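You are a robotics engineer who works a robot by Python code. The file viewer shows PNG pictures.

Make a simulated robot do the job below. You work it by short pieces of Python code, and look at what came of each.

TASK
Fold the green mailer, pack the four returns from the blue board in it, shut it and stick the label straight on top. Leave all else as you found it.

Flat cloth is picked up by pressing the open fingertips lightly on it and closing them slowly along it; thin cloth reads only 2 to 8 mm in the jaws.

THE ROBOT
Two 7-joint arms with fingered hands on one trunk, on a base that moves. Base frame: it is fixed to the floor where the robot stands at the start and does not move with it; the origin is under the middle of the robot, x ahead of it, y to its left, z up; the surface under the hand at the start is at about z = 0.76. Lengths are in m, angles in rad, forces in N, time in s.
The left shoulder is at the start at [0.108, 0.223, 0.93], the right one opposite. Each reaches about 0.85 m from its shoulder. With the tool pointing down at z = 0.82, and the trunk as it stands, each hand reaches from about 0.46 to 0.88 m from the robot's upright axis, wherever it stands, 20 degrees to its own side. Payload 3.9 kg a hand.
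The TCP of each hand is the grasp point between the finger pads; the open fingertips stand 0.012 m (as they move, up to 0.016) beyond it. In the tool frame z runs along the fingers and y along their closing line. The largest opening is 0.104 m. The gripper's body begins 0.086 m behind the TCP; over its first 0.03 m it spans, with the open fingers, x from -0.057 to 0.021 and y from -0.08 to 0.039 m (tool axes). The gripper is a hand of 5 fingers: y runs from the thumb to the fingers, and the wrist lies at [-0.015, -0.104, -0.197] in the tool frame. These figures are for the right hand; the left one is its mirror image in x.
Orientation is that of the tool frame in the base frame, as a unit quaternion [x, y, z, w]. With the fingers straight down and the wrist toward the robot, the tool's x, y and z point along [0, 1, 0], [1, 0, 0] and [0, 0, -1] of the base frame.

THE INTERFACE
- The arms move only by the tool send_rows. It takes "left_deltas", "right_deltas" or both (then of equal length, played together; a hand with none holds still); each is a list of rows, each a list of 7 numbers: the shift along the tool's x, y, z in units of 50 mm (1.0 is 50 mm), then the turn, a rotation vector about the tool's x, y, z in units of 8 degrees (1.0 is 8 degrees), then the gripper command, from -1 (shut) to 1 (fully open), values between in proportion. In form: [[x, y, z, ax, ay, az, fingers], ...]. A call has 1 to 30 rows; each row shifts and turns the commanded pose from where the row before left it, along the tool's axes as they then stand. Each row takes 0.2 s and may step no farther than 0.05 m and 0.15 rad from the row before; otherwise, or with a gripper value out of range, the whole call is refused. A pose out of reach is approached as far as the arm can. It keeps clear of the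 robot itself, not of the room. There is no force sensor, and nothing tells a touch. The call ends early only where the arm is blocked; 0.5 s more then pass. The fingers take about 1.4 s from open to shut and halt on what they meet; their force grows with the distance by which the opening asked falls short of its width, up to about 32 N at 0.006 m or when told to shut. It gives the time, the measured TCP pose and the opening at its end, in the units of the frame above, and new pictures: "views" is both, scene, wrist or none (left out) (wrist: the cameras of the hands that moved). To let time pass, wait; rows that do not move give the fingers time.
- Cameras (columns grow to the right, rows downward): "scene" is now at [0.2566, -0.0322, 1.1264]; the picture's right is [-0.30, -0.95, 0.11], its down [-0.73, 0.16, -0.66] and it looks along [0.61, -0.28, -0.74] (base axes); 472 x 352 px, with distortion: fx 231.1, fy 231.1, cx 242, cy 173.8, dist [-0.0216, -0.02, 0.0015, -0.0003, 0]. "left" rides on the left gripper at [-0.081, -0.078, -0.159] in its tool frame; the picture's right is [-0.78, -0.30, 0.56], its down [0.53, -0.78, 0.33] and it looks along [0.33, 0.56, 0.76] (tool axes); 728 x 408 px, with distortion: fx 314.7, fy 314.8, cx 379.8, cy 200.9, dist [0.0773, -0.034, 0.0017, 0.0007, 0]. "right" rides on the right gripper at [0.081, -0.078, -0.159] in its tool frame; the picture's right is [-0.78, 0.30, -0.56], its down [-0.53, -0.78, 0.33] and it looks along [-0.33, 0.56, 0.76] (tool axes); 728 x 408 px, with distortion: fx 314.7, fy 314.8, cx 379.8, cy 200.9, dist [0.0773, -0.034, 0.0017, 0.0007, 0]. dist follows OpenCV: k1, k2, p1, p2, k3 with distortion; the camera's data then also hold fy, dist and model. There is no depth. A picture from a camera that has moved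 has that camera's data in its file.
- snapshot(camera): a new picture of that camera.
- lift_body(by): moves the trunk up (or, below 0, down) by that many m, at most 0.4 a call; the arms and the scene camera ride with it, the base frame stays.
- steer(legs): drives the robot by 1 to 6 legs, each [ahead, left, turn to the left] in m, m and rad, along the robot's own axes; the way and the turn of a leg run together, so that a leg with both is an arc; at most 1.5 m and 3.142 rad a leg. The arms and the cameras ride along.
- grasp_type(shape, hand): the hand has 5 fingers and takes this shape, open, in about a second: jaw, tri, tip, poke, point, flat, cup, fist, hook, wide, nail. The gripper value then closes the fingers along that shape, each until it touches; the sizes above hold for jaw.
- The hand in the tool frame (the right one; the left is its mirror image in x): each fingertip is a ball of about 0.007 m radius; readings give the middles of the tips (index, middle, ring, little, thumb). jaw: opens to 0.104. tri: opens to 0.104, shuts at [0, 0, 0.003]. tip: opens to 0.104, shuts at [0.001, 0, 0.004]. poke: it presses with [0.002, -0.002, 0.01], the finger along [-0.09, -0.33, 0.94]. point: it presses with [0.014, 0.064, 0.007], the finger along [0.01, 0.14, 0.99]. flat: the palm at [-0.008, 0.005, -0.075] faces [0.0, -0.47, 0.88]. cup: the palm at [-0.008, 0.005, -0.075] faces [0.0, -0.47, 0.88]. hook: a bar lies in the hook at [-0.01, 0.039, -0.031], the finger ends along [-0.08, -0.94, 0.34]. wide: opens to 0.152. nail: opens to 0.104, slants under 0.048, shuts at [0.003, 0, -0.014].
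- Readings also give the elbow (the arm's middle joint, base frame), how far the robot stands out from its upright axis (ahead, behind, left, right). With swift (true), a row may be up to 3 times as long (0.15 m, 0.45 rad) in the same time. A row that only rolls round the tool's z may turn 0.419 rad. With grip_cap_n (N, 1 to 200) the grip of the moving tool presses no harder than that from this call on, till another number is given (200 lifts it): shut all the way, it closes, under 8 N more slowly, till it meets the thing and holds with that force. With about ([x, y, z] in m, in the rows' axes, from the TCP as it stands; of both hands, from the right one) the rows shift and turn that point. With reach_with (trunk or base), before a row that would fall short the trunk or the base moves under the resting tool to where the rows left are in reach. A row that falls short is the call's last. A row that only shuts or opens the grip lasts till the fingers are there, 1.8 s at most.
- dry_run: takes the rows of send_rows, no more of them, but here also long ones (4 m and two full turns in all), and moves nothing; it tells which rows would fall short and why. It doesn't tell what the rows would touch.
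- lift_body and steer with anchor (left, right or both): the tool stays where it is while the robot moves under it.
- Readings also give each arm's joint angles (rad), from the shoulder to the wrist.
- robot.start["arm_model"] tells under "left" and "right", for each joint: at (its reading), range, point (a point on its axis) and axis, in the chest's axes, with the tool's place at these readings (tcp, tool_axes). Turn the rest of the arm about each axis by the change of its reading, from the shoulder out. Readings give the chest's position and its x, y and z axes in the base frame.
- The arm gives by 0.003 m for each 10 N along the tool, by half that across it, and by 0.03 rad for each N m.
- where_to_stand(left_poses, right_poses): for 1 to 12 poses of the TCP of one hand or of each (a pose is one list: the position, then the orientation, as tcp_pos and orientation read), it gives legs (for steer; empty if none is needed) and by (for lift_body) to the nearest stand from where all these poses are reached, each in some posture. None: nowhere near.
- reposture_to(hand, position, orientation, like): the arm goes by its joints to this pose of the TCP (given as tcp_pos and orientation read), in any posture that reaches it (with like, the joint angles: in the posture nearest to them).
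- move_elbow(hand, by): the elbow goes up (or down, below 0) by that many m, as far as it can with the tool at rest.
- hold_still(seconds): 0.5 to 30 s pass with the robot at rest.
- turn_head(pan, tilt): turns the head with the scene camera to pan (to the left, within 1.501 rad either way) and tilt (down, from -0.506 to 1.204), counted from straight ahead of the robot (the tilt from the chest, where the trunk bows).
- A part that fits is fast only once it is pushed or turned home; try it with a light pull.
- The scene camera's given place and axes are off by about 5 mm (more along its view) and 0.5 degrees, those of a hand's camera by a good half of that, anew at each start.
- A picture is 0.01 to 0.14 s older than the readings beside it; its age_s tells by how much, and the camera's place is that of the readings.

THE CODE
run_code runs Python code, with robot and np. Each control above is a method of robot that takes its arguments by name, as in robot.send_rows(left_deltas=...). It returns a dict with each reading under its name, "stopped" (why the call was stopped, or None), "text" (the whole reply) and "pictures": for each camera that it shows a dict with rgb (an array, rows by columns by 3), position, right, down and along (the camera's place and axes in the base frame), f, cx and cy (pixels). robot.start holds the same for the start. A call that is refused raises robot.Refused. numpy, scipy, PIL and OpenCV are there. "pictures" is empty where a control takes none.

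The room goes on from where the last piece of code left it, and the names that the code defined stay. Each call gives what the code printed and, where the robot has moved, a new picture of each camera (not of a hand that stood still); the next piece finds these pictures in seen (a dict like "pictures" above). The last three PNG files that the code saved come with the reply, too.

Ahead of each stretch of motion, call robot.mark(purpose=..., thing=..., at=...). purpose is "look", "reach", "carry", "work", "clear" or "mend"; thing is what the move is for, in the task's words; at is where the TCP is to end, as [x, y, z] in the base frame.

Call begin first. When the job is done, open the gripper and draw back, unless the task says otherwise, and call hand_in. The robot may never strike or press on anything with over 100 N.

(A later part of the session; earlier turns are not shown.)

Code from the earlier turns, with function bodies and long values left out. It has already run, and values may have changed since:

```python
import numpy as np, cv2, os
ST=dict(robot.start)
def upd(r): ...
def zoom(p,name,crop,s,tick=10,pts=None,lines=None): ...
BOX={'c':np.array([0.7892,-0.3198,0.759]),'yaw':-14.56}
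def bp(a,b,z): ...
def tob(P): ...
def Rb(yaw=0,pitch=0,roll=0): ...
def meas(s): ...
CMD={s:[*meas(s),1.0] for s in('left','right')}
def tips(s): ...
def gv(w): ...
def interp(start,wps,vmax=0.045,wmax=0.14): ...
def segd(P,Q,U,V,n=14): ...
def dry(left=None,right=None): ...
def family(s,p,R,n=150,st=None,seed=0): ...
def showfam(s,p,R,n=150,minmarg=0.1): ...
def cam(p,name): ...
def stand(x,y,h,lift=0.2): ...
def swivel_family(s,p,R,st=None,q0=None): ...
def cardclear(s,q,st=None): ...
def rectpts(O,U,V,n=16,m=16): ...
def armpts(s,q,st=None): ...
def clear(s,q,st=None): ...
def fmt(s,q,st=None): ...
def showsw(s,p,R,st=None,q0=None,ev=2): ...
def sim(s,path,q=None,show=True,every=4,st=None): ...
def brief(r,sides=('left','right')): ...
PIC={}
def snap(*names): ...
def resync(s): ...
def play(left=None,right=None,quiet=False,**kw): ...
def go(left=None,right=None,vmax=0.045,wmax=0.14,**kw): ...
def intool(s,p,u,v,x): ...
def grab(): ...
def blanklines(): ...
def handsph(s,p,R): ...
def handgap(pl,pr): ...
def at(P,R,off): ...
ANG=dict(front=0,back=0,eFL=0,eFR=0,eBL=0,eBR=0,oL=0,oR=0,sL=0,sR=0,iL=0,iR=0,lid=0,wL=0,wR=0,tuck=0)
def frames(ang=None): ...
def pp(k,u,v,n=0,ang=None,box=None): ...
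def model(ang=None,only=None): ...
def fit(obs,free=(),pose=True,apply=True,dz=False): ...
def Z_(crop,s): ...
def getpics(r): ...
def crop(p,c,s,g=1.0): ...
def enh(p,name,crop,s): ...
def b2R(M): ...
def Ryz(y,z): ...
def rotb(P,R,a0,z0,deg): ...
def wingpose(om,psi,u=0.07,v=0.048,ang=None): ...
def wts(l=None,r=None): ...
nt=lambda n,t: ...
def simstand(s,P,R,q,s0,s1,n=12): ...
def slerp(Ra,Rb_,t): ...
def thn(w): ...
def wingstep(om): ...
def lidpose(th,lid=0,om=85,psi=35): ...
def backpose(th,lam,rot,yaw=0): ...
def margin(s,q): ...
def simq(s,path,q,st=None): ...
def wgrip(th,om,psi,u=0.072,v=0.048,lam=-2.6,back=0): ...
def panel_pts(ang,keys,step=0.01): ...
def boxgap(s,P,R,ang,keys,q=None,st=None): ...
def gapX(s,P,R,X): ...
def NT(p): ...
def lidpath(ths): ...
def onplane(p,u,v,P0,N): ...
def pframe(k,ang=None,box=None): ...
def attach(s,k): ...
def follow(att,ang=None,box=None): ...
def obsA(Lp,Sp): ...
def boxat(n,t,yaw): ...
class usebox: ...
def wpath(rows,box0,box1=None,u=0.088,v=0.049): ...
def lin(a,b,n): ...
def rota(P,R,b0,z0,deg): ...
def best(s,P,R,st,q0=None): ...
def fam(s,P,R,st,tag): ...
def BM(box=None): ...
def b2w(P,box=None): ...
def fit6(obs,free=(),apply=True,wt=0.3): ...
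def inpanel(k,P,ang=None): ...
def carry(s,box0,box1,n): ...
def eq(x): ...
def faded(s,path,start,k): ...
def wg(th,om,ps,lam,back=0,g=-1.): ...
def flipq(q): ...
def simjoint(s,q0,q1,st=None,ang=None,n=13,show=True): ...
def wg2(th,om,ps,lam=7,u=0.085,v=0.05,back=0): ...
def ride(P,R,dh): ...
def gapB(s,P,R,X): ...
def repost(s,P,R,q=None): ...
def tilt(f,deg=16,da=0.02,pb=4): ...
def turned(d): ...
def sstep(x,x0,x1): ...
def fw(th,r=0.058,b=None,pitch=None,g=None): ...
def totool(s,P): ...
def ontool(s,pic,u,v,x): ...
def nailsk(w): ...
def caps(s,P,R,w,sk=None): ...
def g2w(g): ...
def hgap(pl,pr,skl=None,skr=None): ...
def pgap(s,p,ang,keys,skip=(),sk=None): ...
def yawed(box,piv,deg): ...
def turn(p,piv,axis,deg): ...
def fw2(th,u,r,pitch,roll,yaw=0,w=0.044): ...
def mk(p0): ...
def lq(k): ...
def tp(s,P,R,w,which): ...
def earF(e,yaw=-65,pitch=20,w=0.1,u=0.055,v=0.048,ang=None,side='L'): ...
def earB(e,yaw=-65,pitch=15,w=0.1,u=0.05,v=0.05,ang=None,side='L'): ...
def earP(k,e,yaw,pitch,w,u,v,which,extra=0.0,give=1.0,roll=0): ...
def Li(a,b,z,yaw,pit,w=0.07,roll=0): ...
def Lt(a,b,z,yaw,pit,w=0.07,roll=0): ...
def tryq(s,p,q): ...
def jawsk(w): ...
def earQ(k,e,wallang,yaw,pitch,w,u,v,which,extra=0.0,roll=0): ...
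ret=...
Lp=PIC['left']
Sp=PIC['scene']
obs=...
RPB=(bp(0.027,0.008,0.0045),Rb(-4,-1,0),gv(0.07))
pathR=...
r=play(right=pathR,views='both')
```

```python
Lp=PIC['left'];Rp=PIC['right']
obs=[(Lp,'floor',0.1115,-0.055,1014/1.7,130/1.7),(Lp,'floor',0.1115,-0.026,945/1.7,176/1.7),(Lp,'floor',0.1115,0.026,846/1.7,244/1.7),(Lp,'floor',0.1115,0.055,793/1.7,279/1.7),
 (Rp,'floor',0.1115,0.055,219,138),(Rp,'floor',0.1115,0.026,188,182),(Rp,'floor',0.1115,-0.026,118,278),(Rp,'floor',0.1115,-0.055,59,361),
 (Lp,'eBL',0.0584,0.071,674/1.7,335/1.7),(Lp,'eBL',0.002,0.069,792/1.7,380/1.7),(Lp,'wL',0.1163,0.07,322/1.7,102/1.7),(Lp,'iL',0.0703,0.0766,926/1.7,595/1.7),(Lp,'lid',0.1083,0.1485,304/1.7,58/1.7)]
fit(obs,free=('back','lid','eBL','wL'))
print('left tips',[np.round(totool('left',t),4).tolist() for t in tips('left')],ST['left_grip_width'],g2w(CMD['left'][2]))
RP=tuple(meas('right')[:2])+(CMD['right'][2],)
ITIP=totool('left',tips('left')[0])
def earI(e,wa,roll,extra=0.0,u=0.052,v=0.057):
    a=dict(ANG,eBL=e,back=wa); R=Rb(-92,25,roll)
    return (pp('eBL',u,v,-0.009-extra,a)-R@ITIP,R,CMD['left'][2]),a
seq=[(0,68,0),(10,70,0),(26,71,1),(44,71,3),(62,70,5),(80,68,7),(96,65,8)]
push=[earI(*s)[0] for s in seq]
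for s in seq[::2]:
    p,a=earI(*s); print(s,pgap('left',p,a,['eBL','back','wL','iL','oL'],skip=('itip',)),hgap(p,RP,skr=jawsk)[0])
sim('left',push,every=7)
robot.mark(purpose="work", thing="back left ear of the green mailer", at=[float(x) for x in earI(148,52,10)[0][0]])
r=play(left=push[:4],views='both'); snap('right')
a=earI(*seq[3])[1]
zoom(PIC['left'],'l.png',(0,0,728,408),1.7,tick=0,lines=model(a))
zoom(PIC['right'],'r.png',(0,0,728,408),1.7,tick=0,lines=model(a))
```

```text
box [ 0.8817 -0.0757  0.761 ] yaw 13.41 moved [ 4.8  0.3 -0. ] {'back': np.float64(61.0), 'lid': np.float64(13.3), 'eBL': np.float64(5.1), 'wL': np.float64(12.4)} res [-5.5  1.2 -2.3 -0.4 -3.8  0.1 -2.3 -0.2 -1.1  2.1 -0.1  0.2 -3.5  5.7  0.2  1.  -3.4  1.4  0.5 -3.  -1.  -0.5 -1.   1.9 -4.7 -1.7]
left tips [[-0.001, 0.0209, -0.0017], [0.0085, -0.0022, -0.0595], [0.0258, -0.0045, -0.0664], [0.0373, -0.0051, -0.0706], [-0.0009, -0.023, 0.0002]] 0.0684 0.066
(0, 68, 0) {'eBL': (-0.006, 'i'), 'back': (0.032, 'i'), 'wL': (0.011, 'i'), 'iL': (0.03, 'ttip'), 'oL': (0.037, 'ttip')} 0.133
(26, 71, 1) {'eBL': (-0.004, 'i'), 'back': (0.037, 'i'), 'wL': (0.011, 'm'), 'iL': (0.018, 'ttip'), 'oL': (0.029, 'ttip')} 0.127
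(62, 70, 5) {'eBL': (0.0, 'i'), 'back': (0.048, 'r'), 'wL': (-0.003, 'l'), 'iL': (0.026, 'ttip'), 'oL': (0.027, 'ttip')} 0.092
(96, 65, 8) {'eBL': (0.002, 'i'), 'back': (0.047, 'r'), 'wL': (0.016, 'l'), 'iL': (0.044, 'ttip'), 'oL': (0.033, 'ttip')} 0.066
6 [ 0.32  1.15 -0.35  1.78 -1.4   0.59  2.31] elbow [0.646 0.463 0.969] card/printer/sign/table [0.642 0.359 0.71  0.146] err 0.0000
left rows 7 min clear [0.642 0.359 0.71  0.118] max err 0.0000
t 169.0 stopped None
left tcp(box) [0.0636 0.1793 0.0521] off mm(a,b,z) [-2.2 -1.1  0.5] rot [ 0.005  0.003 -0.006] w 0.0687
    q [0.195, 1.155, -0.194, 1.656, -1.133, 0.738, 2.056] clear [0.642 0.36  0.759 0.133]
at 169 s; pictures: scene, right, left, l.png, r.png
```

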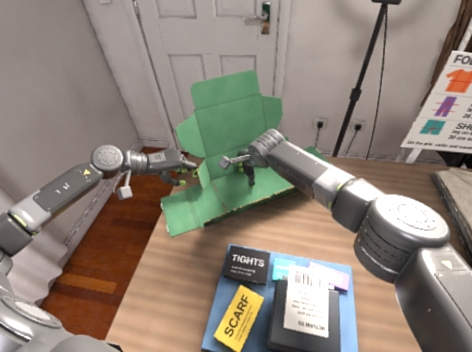

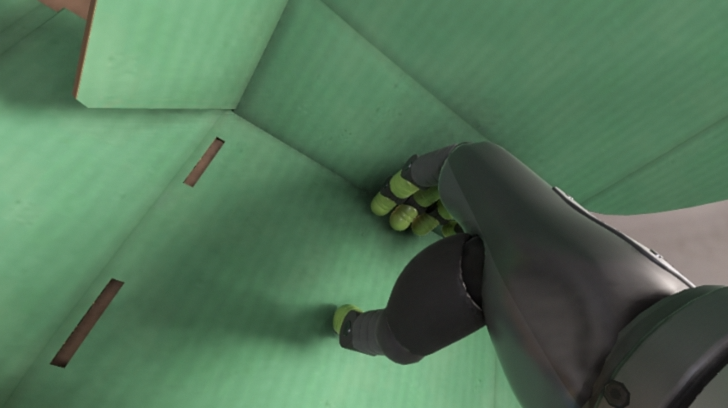

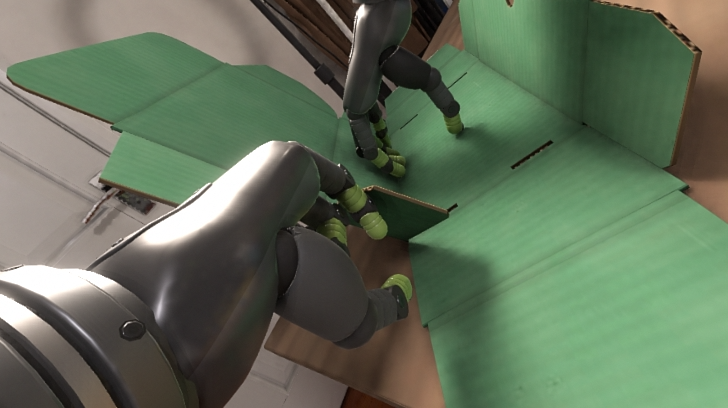

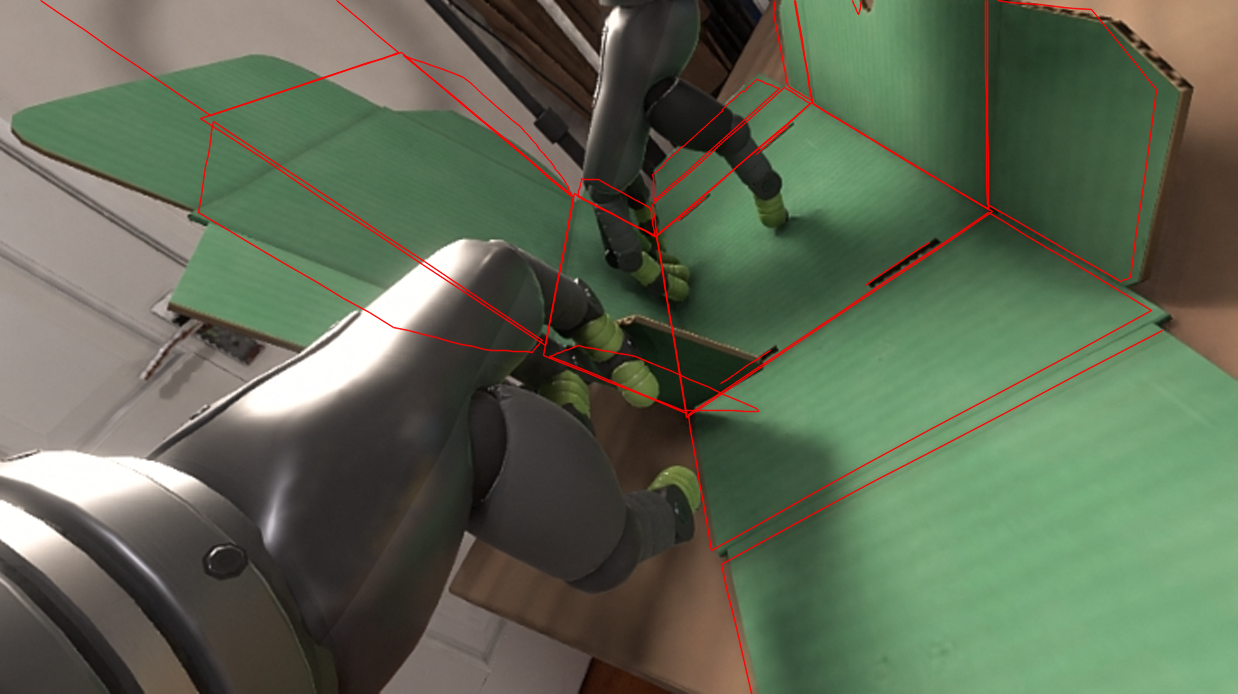

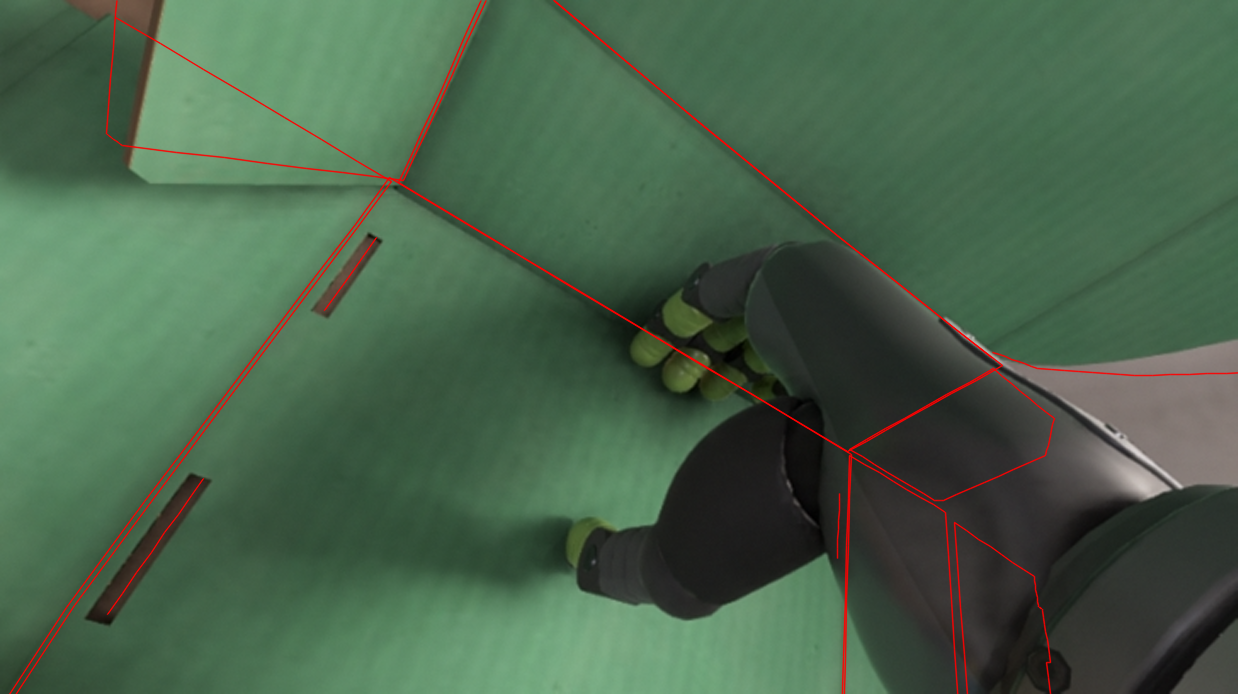

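```python
Lp=PIC['left'];Rp=PIC['right']
ANG.update(eBL=55,back=66,lid=5)
obs=[(Lp,'floor',0.1115,-0.055,938/1.7,241/1.7),(Lp,'floor',0.1115,-0.026,871/1.7,286/1.7),(Lp,'front',0.116,0,992/1.7,211/1.7),
 (Rp,'floor',0.1115,0.055,375/1.7,236/1.7),(Rp,'floor',0.1115,0.026,320/1.7,314/1.7),(Rp,'floor',0.1115,-0.026,200/1.7,477/1.7),(Rp,'floor',0.1115,-0.055,98/1.7,621/1.7),
 (Lp,'eBL',0.0584,0.071,632/1.7,318/1.7),(Lp,'eBL',0.003,0.070,762/1.7,360/1.7),(Rp,'eBL',0.003,0.070,138/1.7,175/1.7),(Lp,'wL',0.1163,0.07,170/1.7,306/1.7),(Lp,'lid',0.1083,0.1485,192/1.7,215/1.7),(Lp,'lid',-0.1083,0.1485,385/1.7,107/1.7)]
fit(obs,free=('back','lid','eBL','wL'))
print(ST['left_shape'],'left tips',[np.round(totool('left',t),4).tolist() for t in tips('left')],ST['left_grip_width'])
print(np.round(inpanel('eBL',tips('left')[0]),4))
seq=[(60,67,5),(78,66,7),(96,64,8),(112,60,9),(127,57,10),(141,55,10),(152,54,10)]
for s in seq:
    p,a=earI(*s,u=0.048,v=0.055); print(s,pgap('left',p,a,['back','wL','lid','oL'],skip=('itip','i','t','ttip')),hgap(p,RP,skr=jawsk))
zoom(PIC['left'],'l.png',(0,0,728,408),1.7,tick=0,lines=model())
```

```text
box [ 0.8778 -0.0761  0.761 ] yaw 12.20 moved [-4.   0.5 -0. ] {'back': np.float64(66.1), 'lid': np.float64(3.1), 'eBL': np.float64(57.3), 'wL': np.float64(11.8)} res [-3.4 -0.1 -1.1 -2.2  1.5 -1.8  0.7  4.3  2.  -0.  -3.5  4.8 -1.1 -1.8 -1.   0.2 -2.9  3.7  2.5  1.2 -4.6 -1.  -5.4  0.4 -0.2 -1.6]
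nail left tips [[-0.0021, 0.0197, -0.0009], [0.0085, -0.0022, -0.0595], [0.0258, -0.0045, -0.0664], [0.0373, -0.0051, -0.0706], [-0.0012, -0.021, -0.0]] 0.0687
[[ 0.047   0.059  -0.0187]]
(60, 67, 5) {'back': (0.047, 'r'), 'wL': (0.008, 'l'), 'lid': (0.051, 'r'), 'oL': (0.073, 'm')} (0.097, 'i', 'c')
(78, 66, 7) {'back': (0.046, 'r'), 'wL': (0.014, 'l'), 'lid': (0.048, 'r'), 'oL': (0.077, 'm')} (0.08, 'i', 'c')
(96, 64, 8) {'back': (0.045, 'r'), 'wL': (0.022, 'l'), 'lid': (0.042, 'l'), 'oL': (0.079, 'm')} (0.068, 'p', 'c')
(112, 60, 9) {'back': (0.045, 'r'), 'wL': (0.026, 'l'), 'lid': (0.038, 'l'), 'oL': (0.081, 'm')} (0.054, 'itip', 'p')
(127, 57, 10) {'back': (0.04, 'r'), 'wL': (0.027, 'l'), 'lid': (0.035, 'l'), 'oL': (0.079, 'm')} (0.042, 'i', 'p')
(141, 55, 10) {'back': (0.033, 'l'), 'wL': (0.023, 'l'), 'lid': (0.028, 'l'), 'oL': (0.076, 'm')} (0.033, 'itip', 'i')
(152, 54, 10) {'back': (0.026, 'r'), 'wL': (0.018, 'l'), 'lid': (0.02, 'l'), 'oL': (0.073, 'm')} (0.027, 'itip', 'i')
at 169 s; pictures: l.png
```

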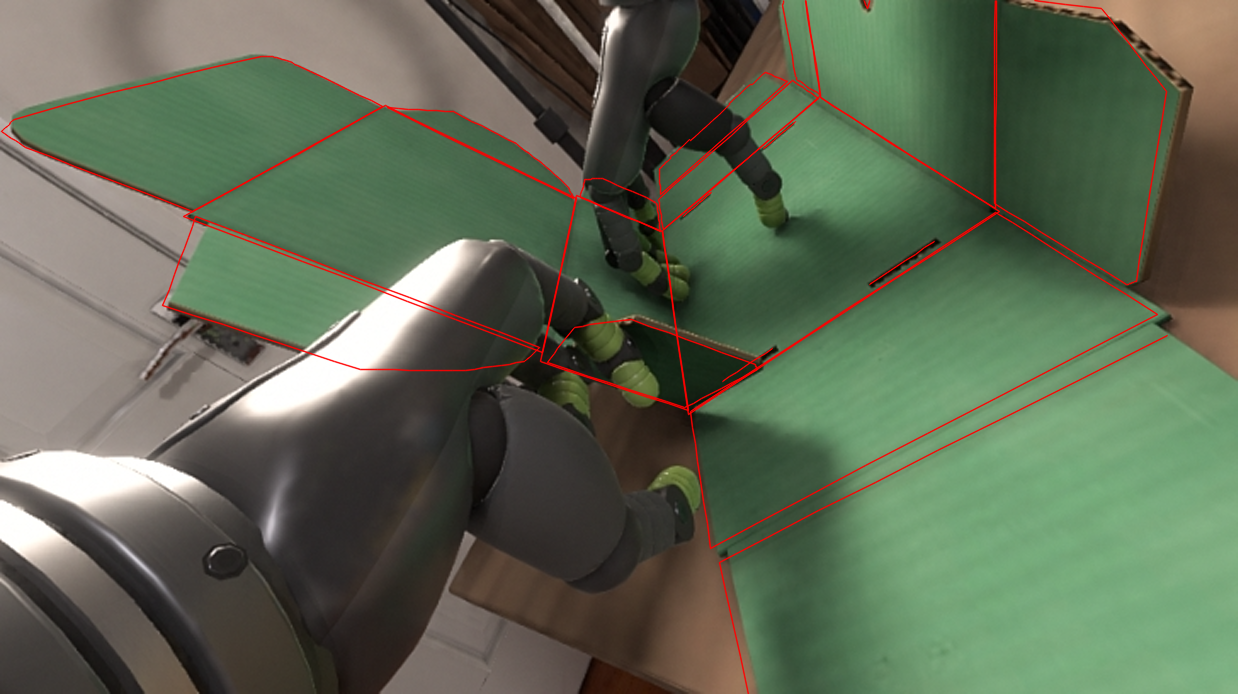

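```python
ITIP=np.array([0.0,0.0435,0.003])
def earI(e,wa,roll,extra=0.0,u=0.048,v=0.055):
    a=dict(ANG,eBL=e,back=wa); R=Rb(-92,25,roll)
    return (pp('eBL',u,v,-0.009-extra,a)-R@ITIP,R,gv(0.074)),a
seq=[(56,66,5),(66,66,6),(80,66,7),(96,64,8),(112,60,9),(127,57,10),(141,55,10),(152,54,10)]
push=[earI(*s)[0] for s in seq]
sim('left',push,every=8)
r=play(left=push,views='both'); snap('right')
a=earI(*seq[-1])[1]
print('left tips',[np.round(totool('left',t),4).tolist() for t in tips('left')],ST['left_grip_width'])
zoom(PIC['left'],'l.png',(0,0,728,408),1.7,tick=0,lines=model(a))
zoom(PIC['right'],'r.png',(0,0,728,408),1.7,tick=0,lines=model(a))
```

```text
7 [ 0.46  1.02 -0.42  1.62 -1.44  0.64  2.22] elbow [0.662 0.43  0.943] card/printer/sign/table [0.642 0.36  0.692 0.127] err 0.0000
left rows 8 min clear [0.642 0.36  0.692 0.127] max err 0.0000
t 171.1 stopped None
left tcp(box) [0.0799 0.1087 0.0438] off mm(a,b,z) [-0.3 -2.6 -1.2] rot [ 0.005  0.002 -0.004] w 0.0769
    q [0.457, 1.014, -0.408, 1.62, -1.443, 0.653, 2.213] clear [0.642 0.359 0.693 0.127]
left tips [[-0.0001, 0.0452, 0.0043], [0.0091, -0.0042, -0.0465], [0.0253, -0.007, -0.0553], [0.0357, -0.0073, -0.0618], [-0.0004, -0.0452, 0.0034]] 0.0769
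at 171 s; pictures: scene, right, left, l.png, r.png
```

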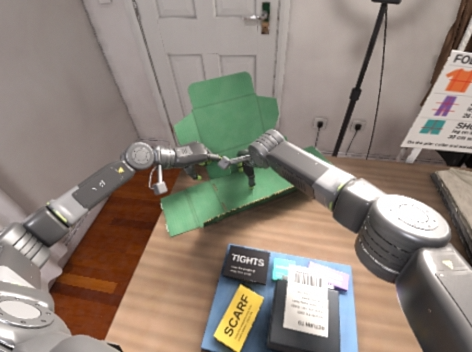

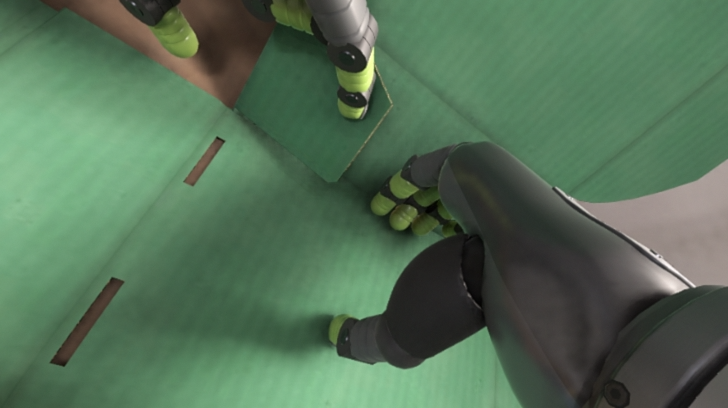

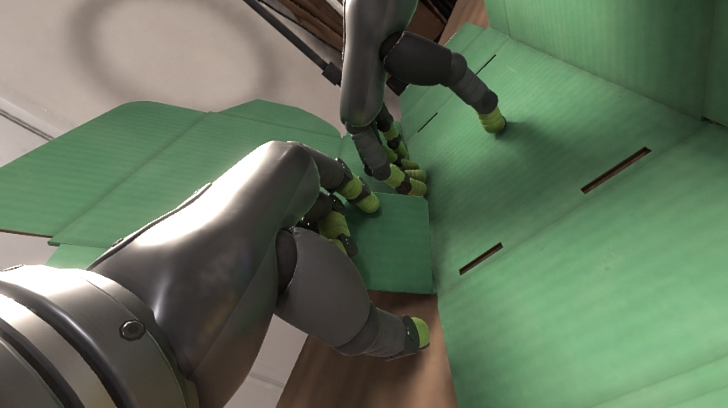

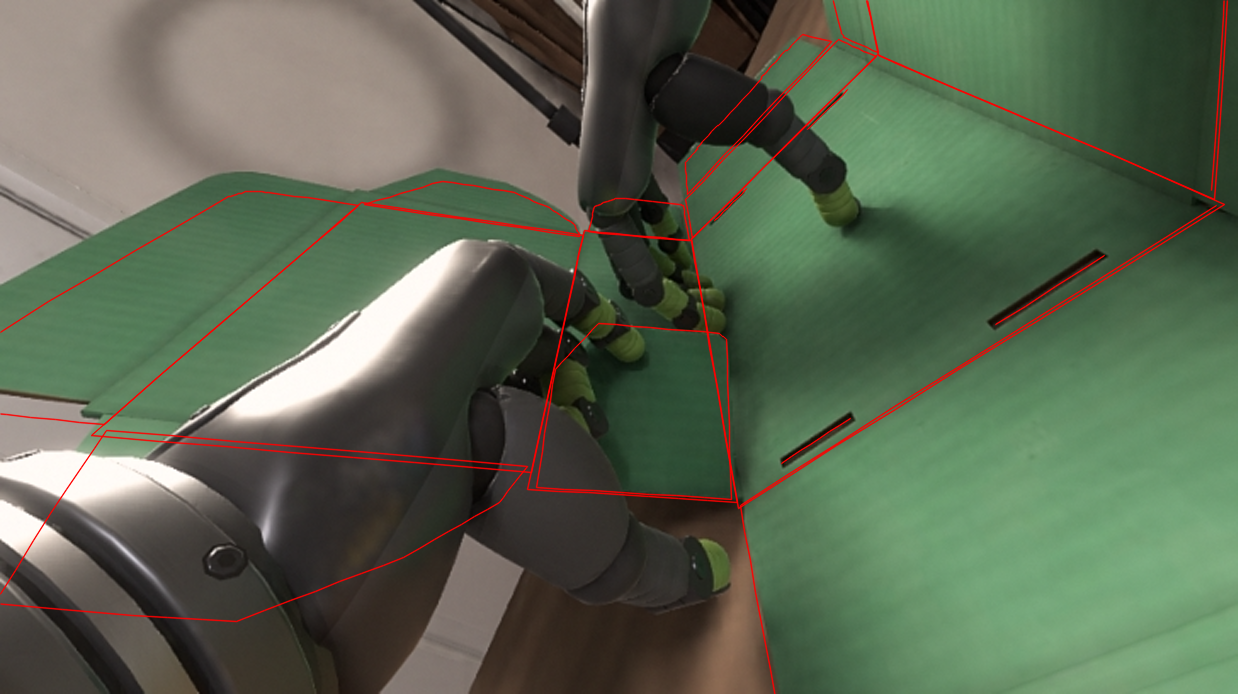

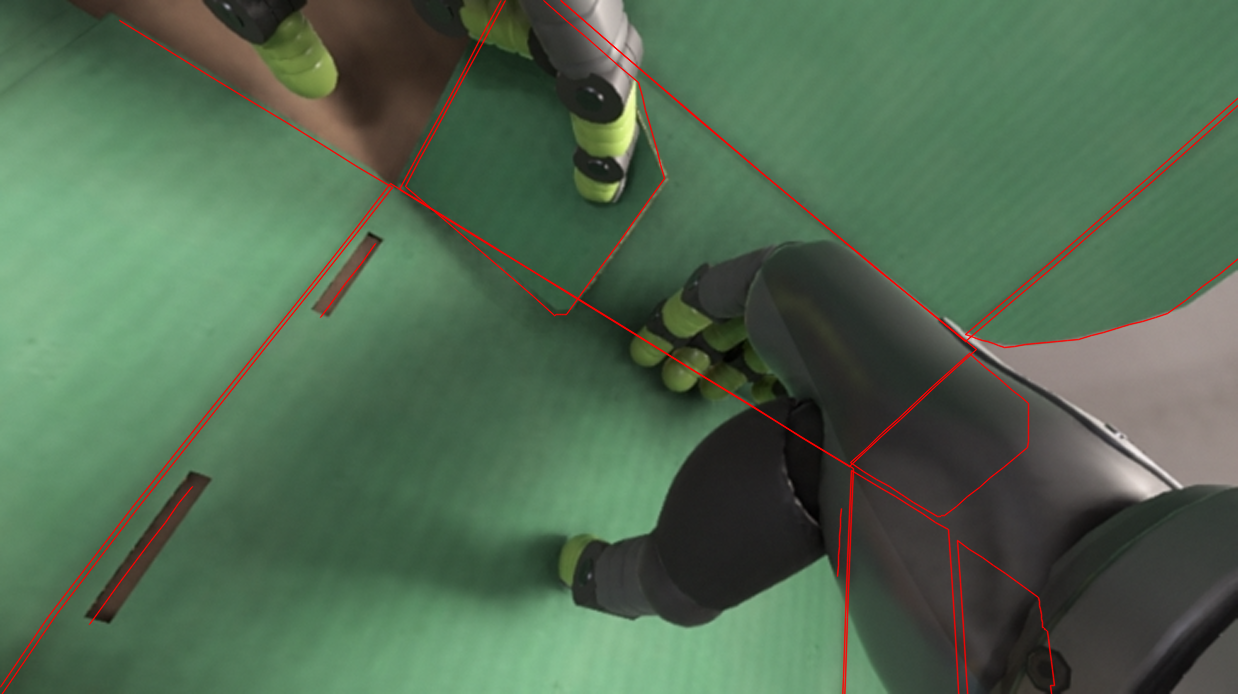

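```python
ANG.update(back=70,lid=4,eBL=75)
BT=dict(c=np.array([0.831,-0.0355,0.761]),yaw=-12.0,rx=0,ry=0)
def wallgrip(th,u=0.0,v=0.052,w=0.03,back=0.0,yaw=0):
    a=dict(ANG,front=th); R=Rb(yaw,90-th,0)
    return (pp('front',u,v+back,0,a),R,gv(w) if w>0 else -1.0)
rel=[earI(*s)[0] for s in ((135,58,10),(115,63,9),(95,68,8),(76,70,7))]
def LI(a,b,z,yaw,pit,roll=0): 
    R=Rb(yaw,pit,roll); return (bp(a,b,z)-R@ITIP,R,gv(0.074))
with usebox(BT):
    HOV=LI(-0.112,0.2,0.10,-88,25,8)
    WG1=wallgrip(82,w=0)
l2=interp(rel[-1],[LI(0.035,0.175,0.075,-93,25,7),LI(0.005,0.205,0.095,-98,25,7),HOV])
G0=wallgrip(69)
r2=[(bp(0.024,0.008,0.022),Rb(-4,0,0),gv(0.068)),(bp(0.008,0.007,0.055),Rb(-3,4,0),gv(0.06)),(bp(-0.022,0.005,0.085),Rb(-2,9,0),gv(0.05)),(bp(-0.06,0.003,0.104),Rb(-1,15,0),gv(0.04)),(bp(-0.098,0.0,0.104),Rb(0,20,0),gv(0.034)),wallgrip(69,back=0.034),wallgrip(69,back=0.015),G0]
print([pgap('right',p,ANG,['front'],sk=jawsk)['front'] for p in r2])
print(len(l2),[hgap(l2[min(i,len(l2)-1)],p,skr=jawsk)[0] for i,p in enumerate(r2)],[min(v[0] for v in pgap('left',p,ANG,['eBL','eFL','front','iL','wL']).values()) for p in l2])
sim('left',rel+l2,every=4)
carry1=interp(wallgrip(69,w=0),[WG1])
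sim('right',r2+carry1,every=3)
with usebox(BT): print(hgap(HOV,WG1,skr=jawsk),pgap('left',HOV,dict(ANG,front=82),['eFL','iL']))
```

```text
[(0.054, 'ttip'), (0.053, 't'), (0.037, 't'), (0.021, 'ttip'), (0.018, 'ttip'), (0.014, 'mtip'), (0.013, 'rtip'), (0.013, 'rtip')]
4 [0.107, 0.134, 0.179, 0.225, 0.251, 0.253, 0.245, 0.238] [0.028, 0.048, 0.062, 0.083]
3 [ 0.11  1.2  -0.18  1.77 -1.18  0.6   2.08] elbow [0.625 0.486 0.979] card/printer/sign/table [0.642 0.359 0.75  0.131] err 0.0000
7 [-0.69  1.05  0.74  1.91 -0.92  1.15  1.67] elbow [0.518 0.538 0.985] card/printer/sign/table [0.642 0.359 0.87  0.167] err 0.0001
left rows 8 min clear [0.642 0.359 0.7   0.131] max err 0.0001
2 [ 1.49  0.04 -1.57  1.33  0.87 -0.87  0.77] elbow [ 0.489 -0.303  1.045] card/printer/sign/table [0.108 0.205 0.448 0.184] err 0.0000
5 [ 1.36  0.36 -1.58  1.84  0.42 -0.85  1.06] elbow [ 0.413 -0.379  1.009] card/printer/sign/table [0.028 0.148 0.47  0.169] err 0.0000
8 [ 1.28  0.25 -1.58  1.78  0.35 -0.99  1.14] elbow [ 0.432 -0.35   0.984] card/printer/sign/table [0.042 0.124 0.484 0.141] err 0.0000
11 [ 1.26 -0.02 -1.54  1.73  0.4  -1.5   1.36] elbow [ 0.48  -0.275  0.974] card/printer/sign/table [0.128 0.133 0.492 0.154] err 0.0000
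right rows 12 min clear [0.026 0.121 0.448 0.128] max err 0.0001
(0.127, 'i', 'c') {'eFL': (0.039, 'itip'), 'iL': (0.067, 'ttip')}
at 171 s; pictures: none, as the robot has not moved
```

```python
print(ST['trunk travel left (down, up)'], ST['robot x, y, heading'])
qR=np.array(ST['right_joint angles']); qL=np.array(ST['left_joint angles'])
def wg(a,b,z,yaw,pit,w): return (bp(a,b,z),Rb(yaw,pit,0),gv(w) if w>0 else -1.0)
for u,yaw in ((0.0,0),(0.03,0),(0.03,-8),(0.06,-8)):
    r2=[wg(0.024,0.008,0.022,-4,0,0.068),wg(0.005,u*0.3,0.058,-4,0,0.062),wg(-0.03,u*0.6,0.088,yaw,0,0.056),wg(-0.068,u,0.102,yaw,1,0.05),wg(-0.092,u,0.094,yaw,2,0.05),wg(-0.093,u,0.07,yaw,3,0.05),wg(-0.091,u,0.055,yaw,3,0.04),wg(-0.084,u,0.055,yaw,3,0)]
    with usebox(BT): e=wg(-0.084,u,0.055,yaw,3,0)
    print(u,yaw); sim('right',r2+interp(r2[-1],[e]),every=100)
```

```text
[-0.225, 0.167] [0.2987, 0.068, -0.559]
0.0 0
11 [ 1.38 -0.04 -1.6   1.67  0.6  -1.44  1.41] elbow [ 0.494 -0.278  1.012] card/printer/sign/table [0.13  0.144 0.479 0.159] err 0.0000
right rows 12 min clear [0.06  0.144 0.442 0.128] max err 0.0002
0.03 0
11 [ 1.39 -0.12 -1.62  1.6   0.6  -1.45  1.43] elbow [ 0.506 -0.251  1.015] card/printer/sign/table [0.159 0.159 0.486 0.159] err 0.0000
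right rows 12 min clear [0.075 0.157 0.452 0.128] max err 0.0002
0.03 -8
11 [ 1.41 -0.17 -1.64  1.57  0.61 -1.53  1.57] elbow [ 0.513 -0.237  1.02 ] card/printer/sign/table [0.175 0.161 0.491 0.159] err 0.0000
right rows 12 min clear [0.084 0.159 0.458 0.128] max err 0.0002
0.06 -8
11 [ 1.41 -0.26 -1.65  1.48  0.62 -1.53  1.58] elbow [ 0.522 -0.209  1.023] card/printer/sign/table [0.202 0.172 0.504 0.159] err 0.0000
right rows 12 min clear [0.103 0.161 0.464 0.128] max err 0.0001
at 171 s; pictures: none, as the robot has not moved
```

```python
u=0.068;yaw=-8
r2=[wg(0.024,0.008,0.024,-4,0,0.068),wg(0.008,0.025,0.058,-6,0,0.062),wg(-0.026,0.046,0.088,yaw,0,0.056),wg(-0.064,0.062,0.102,yaw,1,0.05),wg(-0.090,u,0.096,yaw,2,0.05),wg(-0.093,u,0.074,yaw,3,0.05),wg(-0.092,u,0.056,yaw,3,0.046)]
print([pgap('right',p,ANG,['front','eBL'],sk=jawsk) for p in r2[2:]])
print([hgap(l2[min(i,len(l2)-1)],p,skr=jawsk)[0] for i,p in enumerate(r2)])
sim('right',r2,every=100)
robot.mark(purpose="clear", thing="back left ear of the green mailer", at=[float(x) for x in HOV[0]])
r=play(left=rel)
robot.mark(purpose="mend", thing="front wall of the green mailer", at=[float(x) for x in r2[-1][0]])
r=play(left=l2,right=r2,views='both')
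zoom(PIC['scene'],'s.png',(100,40,400,300),4,tick=0,lines=model())
zoom(PIC['left'],'l.png',(0,0,728,408),1.7,tick=0,lines=model())
zoom(PIC['right'],'r.png',(0,0,728,408),1.7,tick=0,lines=model())
```

```text
[{'front': (0.037, 'ttip'), 'eBL': (0.081, 'itip')}, {'front': (0.019, 'ttip'), 'eBL': (0.089, 'itip')}, {'front': (0.016, 'ttip'), 'eBL': (0.102, 'itip')}, {'front': (0.011, 'ttip'), 'eBL': (0.098, 'itip')}, {'front': (0.013, 'ttip'), 'eBL': (0.094, 'itip')}]
[0.108, 0.116, 0.142, 0.167, 0.171, 0.161, 0.153]
6 [ 1.47  0.03 -1.66  1.6   0.74 -1.12  1.13] elbow [ 0.489 -0.301  1.039] card/printer/sign/table [0.109 0.16  0.47  0.16 ] err 0.0000
right rows 7 min clear [0.109 0.16  0.467 0.13 ] max err 0.0002
t 172.2 stopped None
left tcp(box) [0.0488 0.1773 0.0487] off mm(a,b,z) [ 1.  -0.5 -0.2] rot [ 0.002 -0.001 -0.001] w 0.0757
    q [0.098, 1.199, -0.18, 1.77, -1.169, 0.595, 2.07] clear [0.642 0.36  0.75  0.132]
t 174.1 stopped None
left tcp(box) [-0.0432  0.3126  0.0847] off mm(a,b,z) [-0.8 -3.   0.4] rot [0.01  0.002 0.002] w 0.0757
    q [-0.63, 1.012, 0.723, 1.92, -0.974, 1.19, 1.716] clear [0.642 0.36  0.868 0.168]
right tcp(box) [-0.0937  0.0666  0.0568] off mm(a,b,z) [-1.7 -1.4  0.8] rot [-0.    -0.    -0.004] w 0.0458
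    q [1.477, 0.031, -1.66, 1.618, 0.74, -1.133, 1.148] clear [0.109 0.161 0.469 0.162]
at 174 s; pictures: scene, right, left, s.png, l.png, r.png
```

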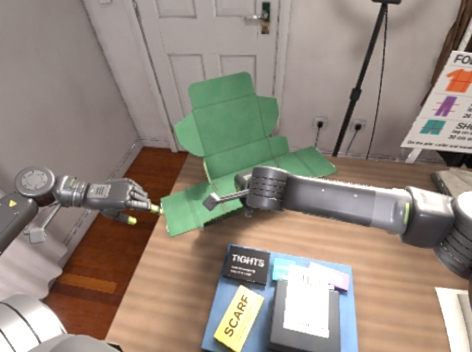

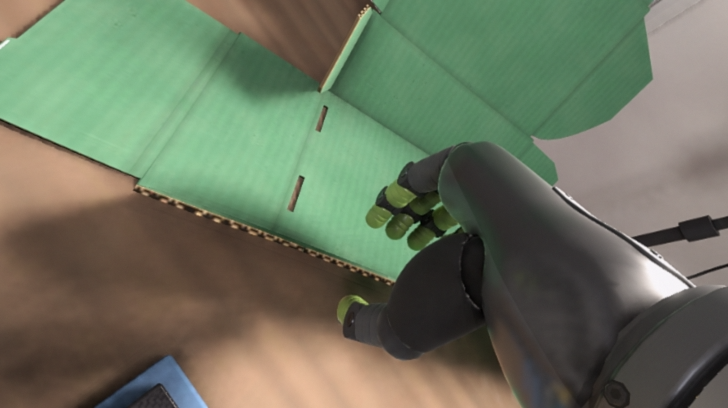

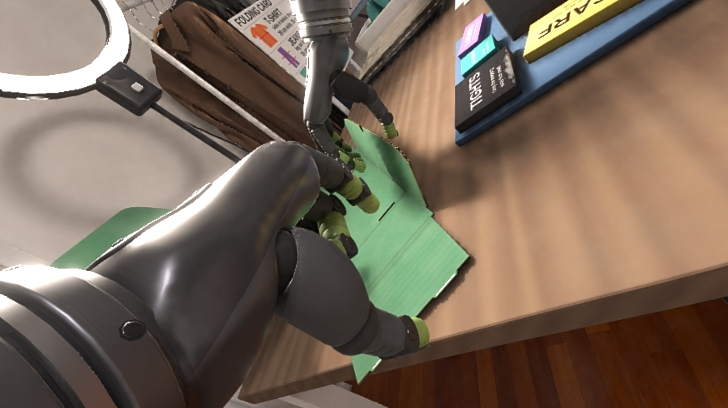

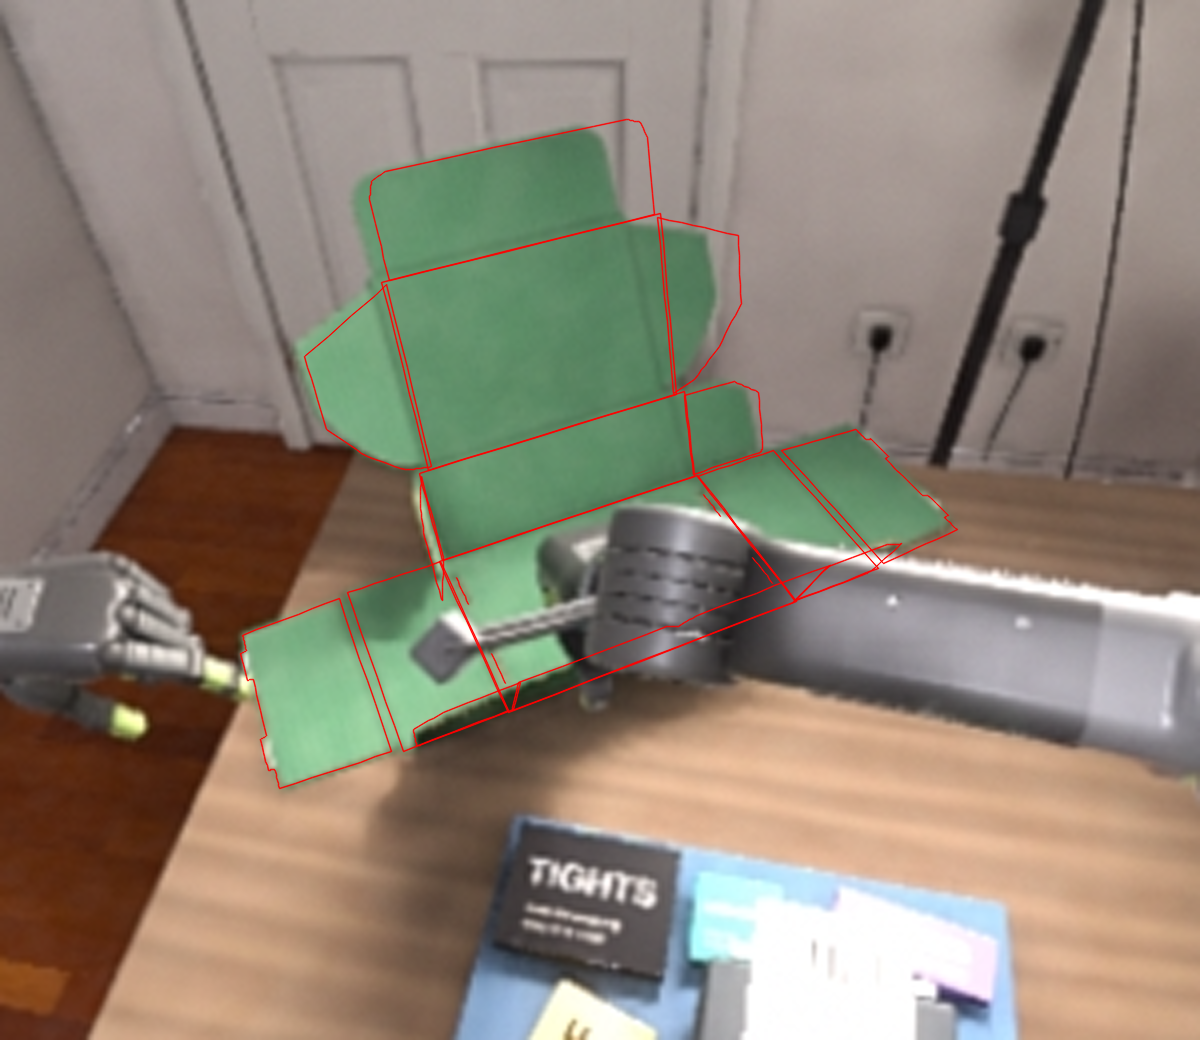

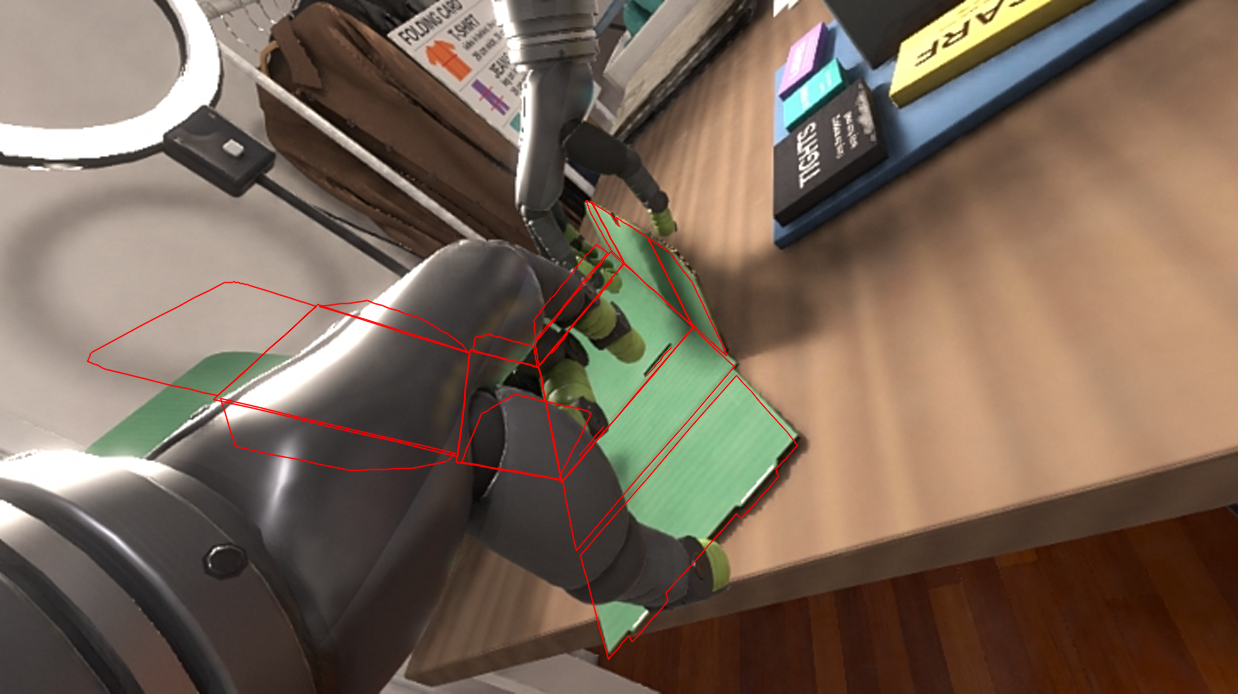

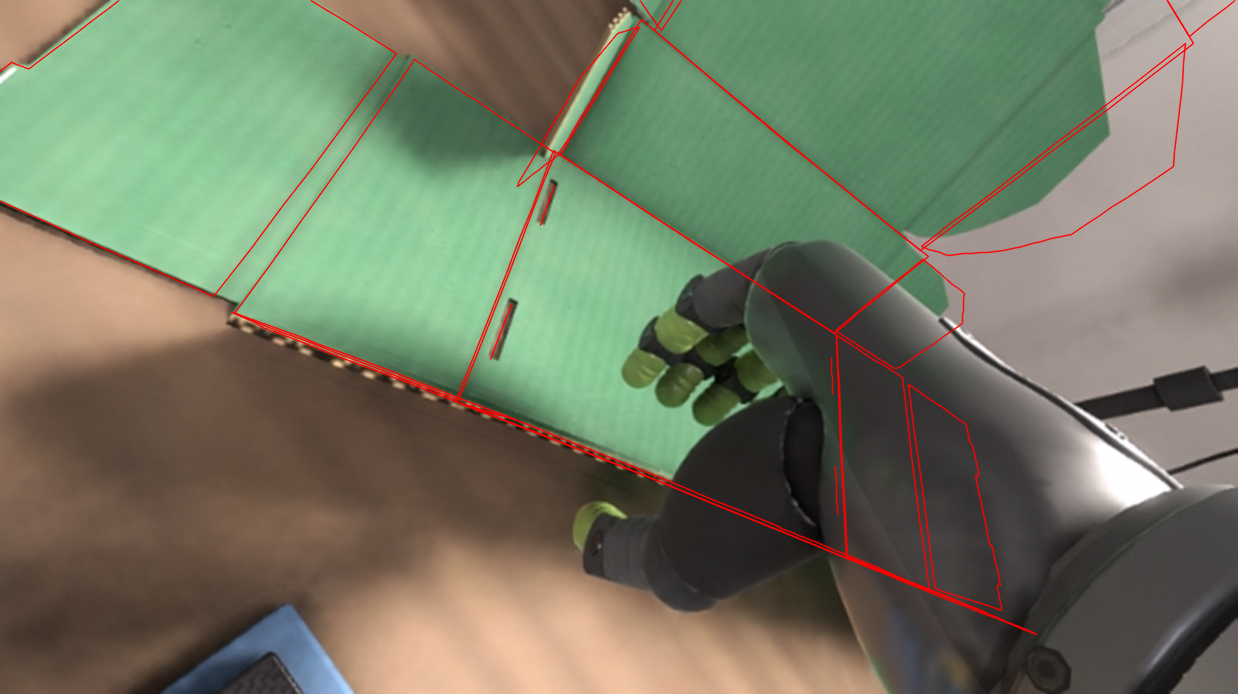

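```python
ANG.update(back=63,lid=4,eBL=65)
G1=wg(-0.085,0.068,0.056,-8,3,0)
with usebox(dict(BT,yaw=BT['yaw']+2)): G2=wg(-0.085,0.068,0.0565,-8,3,0)
car=[(G1[0]+(G2[0]-G1[0])*sstep(k,-0.15,1.15)/1.0*0+(G2[0]-G1[0])*k,slerp(G1[1],G2[1],k),-1.0) for k in (0.08,0.22,0.4,0.6,0.78,0.92,1.0)]
sim('right',[G1]+car,every=100)
robot.mark(purpose="carry", thing="green mailer", at=[float(x) for x in G2[0]])
r=play(right=[wg(-0.090,0.068,0.056,-8,3,0.028),wg(-0.087,0.068,0.056,-8,3,0.012),G1,G1],grip_cap_n=25)
r=play(right=car,views='both'); snap('left')
BOX.update(BT); ANG['front']=86
zoom(PIC['scene'],'s.png',(100,40,400,300),4,tick=0,lines=model())
zoom(PIC['left'],'l.png',(0,0,728,408),1.7,tick=0,lines=model())
zoom(PIC['right'],'r.png',(0,0,728,408),1.7,tick=0,lines=model())
```

```text
7 [ 1.42 -0.26 -1.66  1.5   0.63 -1.51  1.57] elbow [ 0.524 -0.21   1.027] card/printer/sign/table [0.203 0.174 0.502 0.161] err 0.0002
right rows 8 min clear [0.114 0.165 0.469 0.16 ] max err 0.0002
t 175.4 stopped None
right tcp(box) [-0.0846  0.0679  0.0566] off mm(a,b,z) [ 0.4 -0.1  0.6] rot [-0.    -0.    -0.004] w 0.0122
    q [1.475, 0.016, -1.655, 1.583, 0.749, -1.122, 1.129] clear [0.114 0.166 0.469 0.162]
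t 177.2 stopped None
right tcp(box) [-0.0908  0.1442  0.0563] off mm(a,b,z) [-0.7 -0.4 -0.2] rot [-0.004 -0.004  0.003] w 0.0003
    q [1.372, -0.264, -1.618, 1.504, 0.576, -1.552, 1.529] clear [0.203 0.169 0.507 0.162]
at 177 s; pictures: scene, right, s.png, l.png, r.png
```

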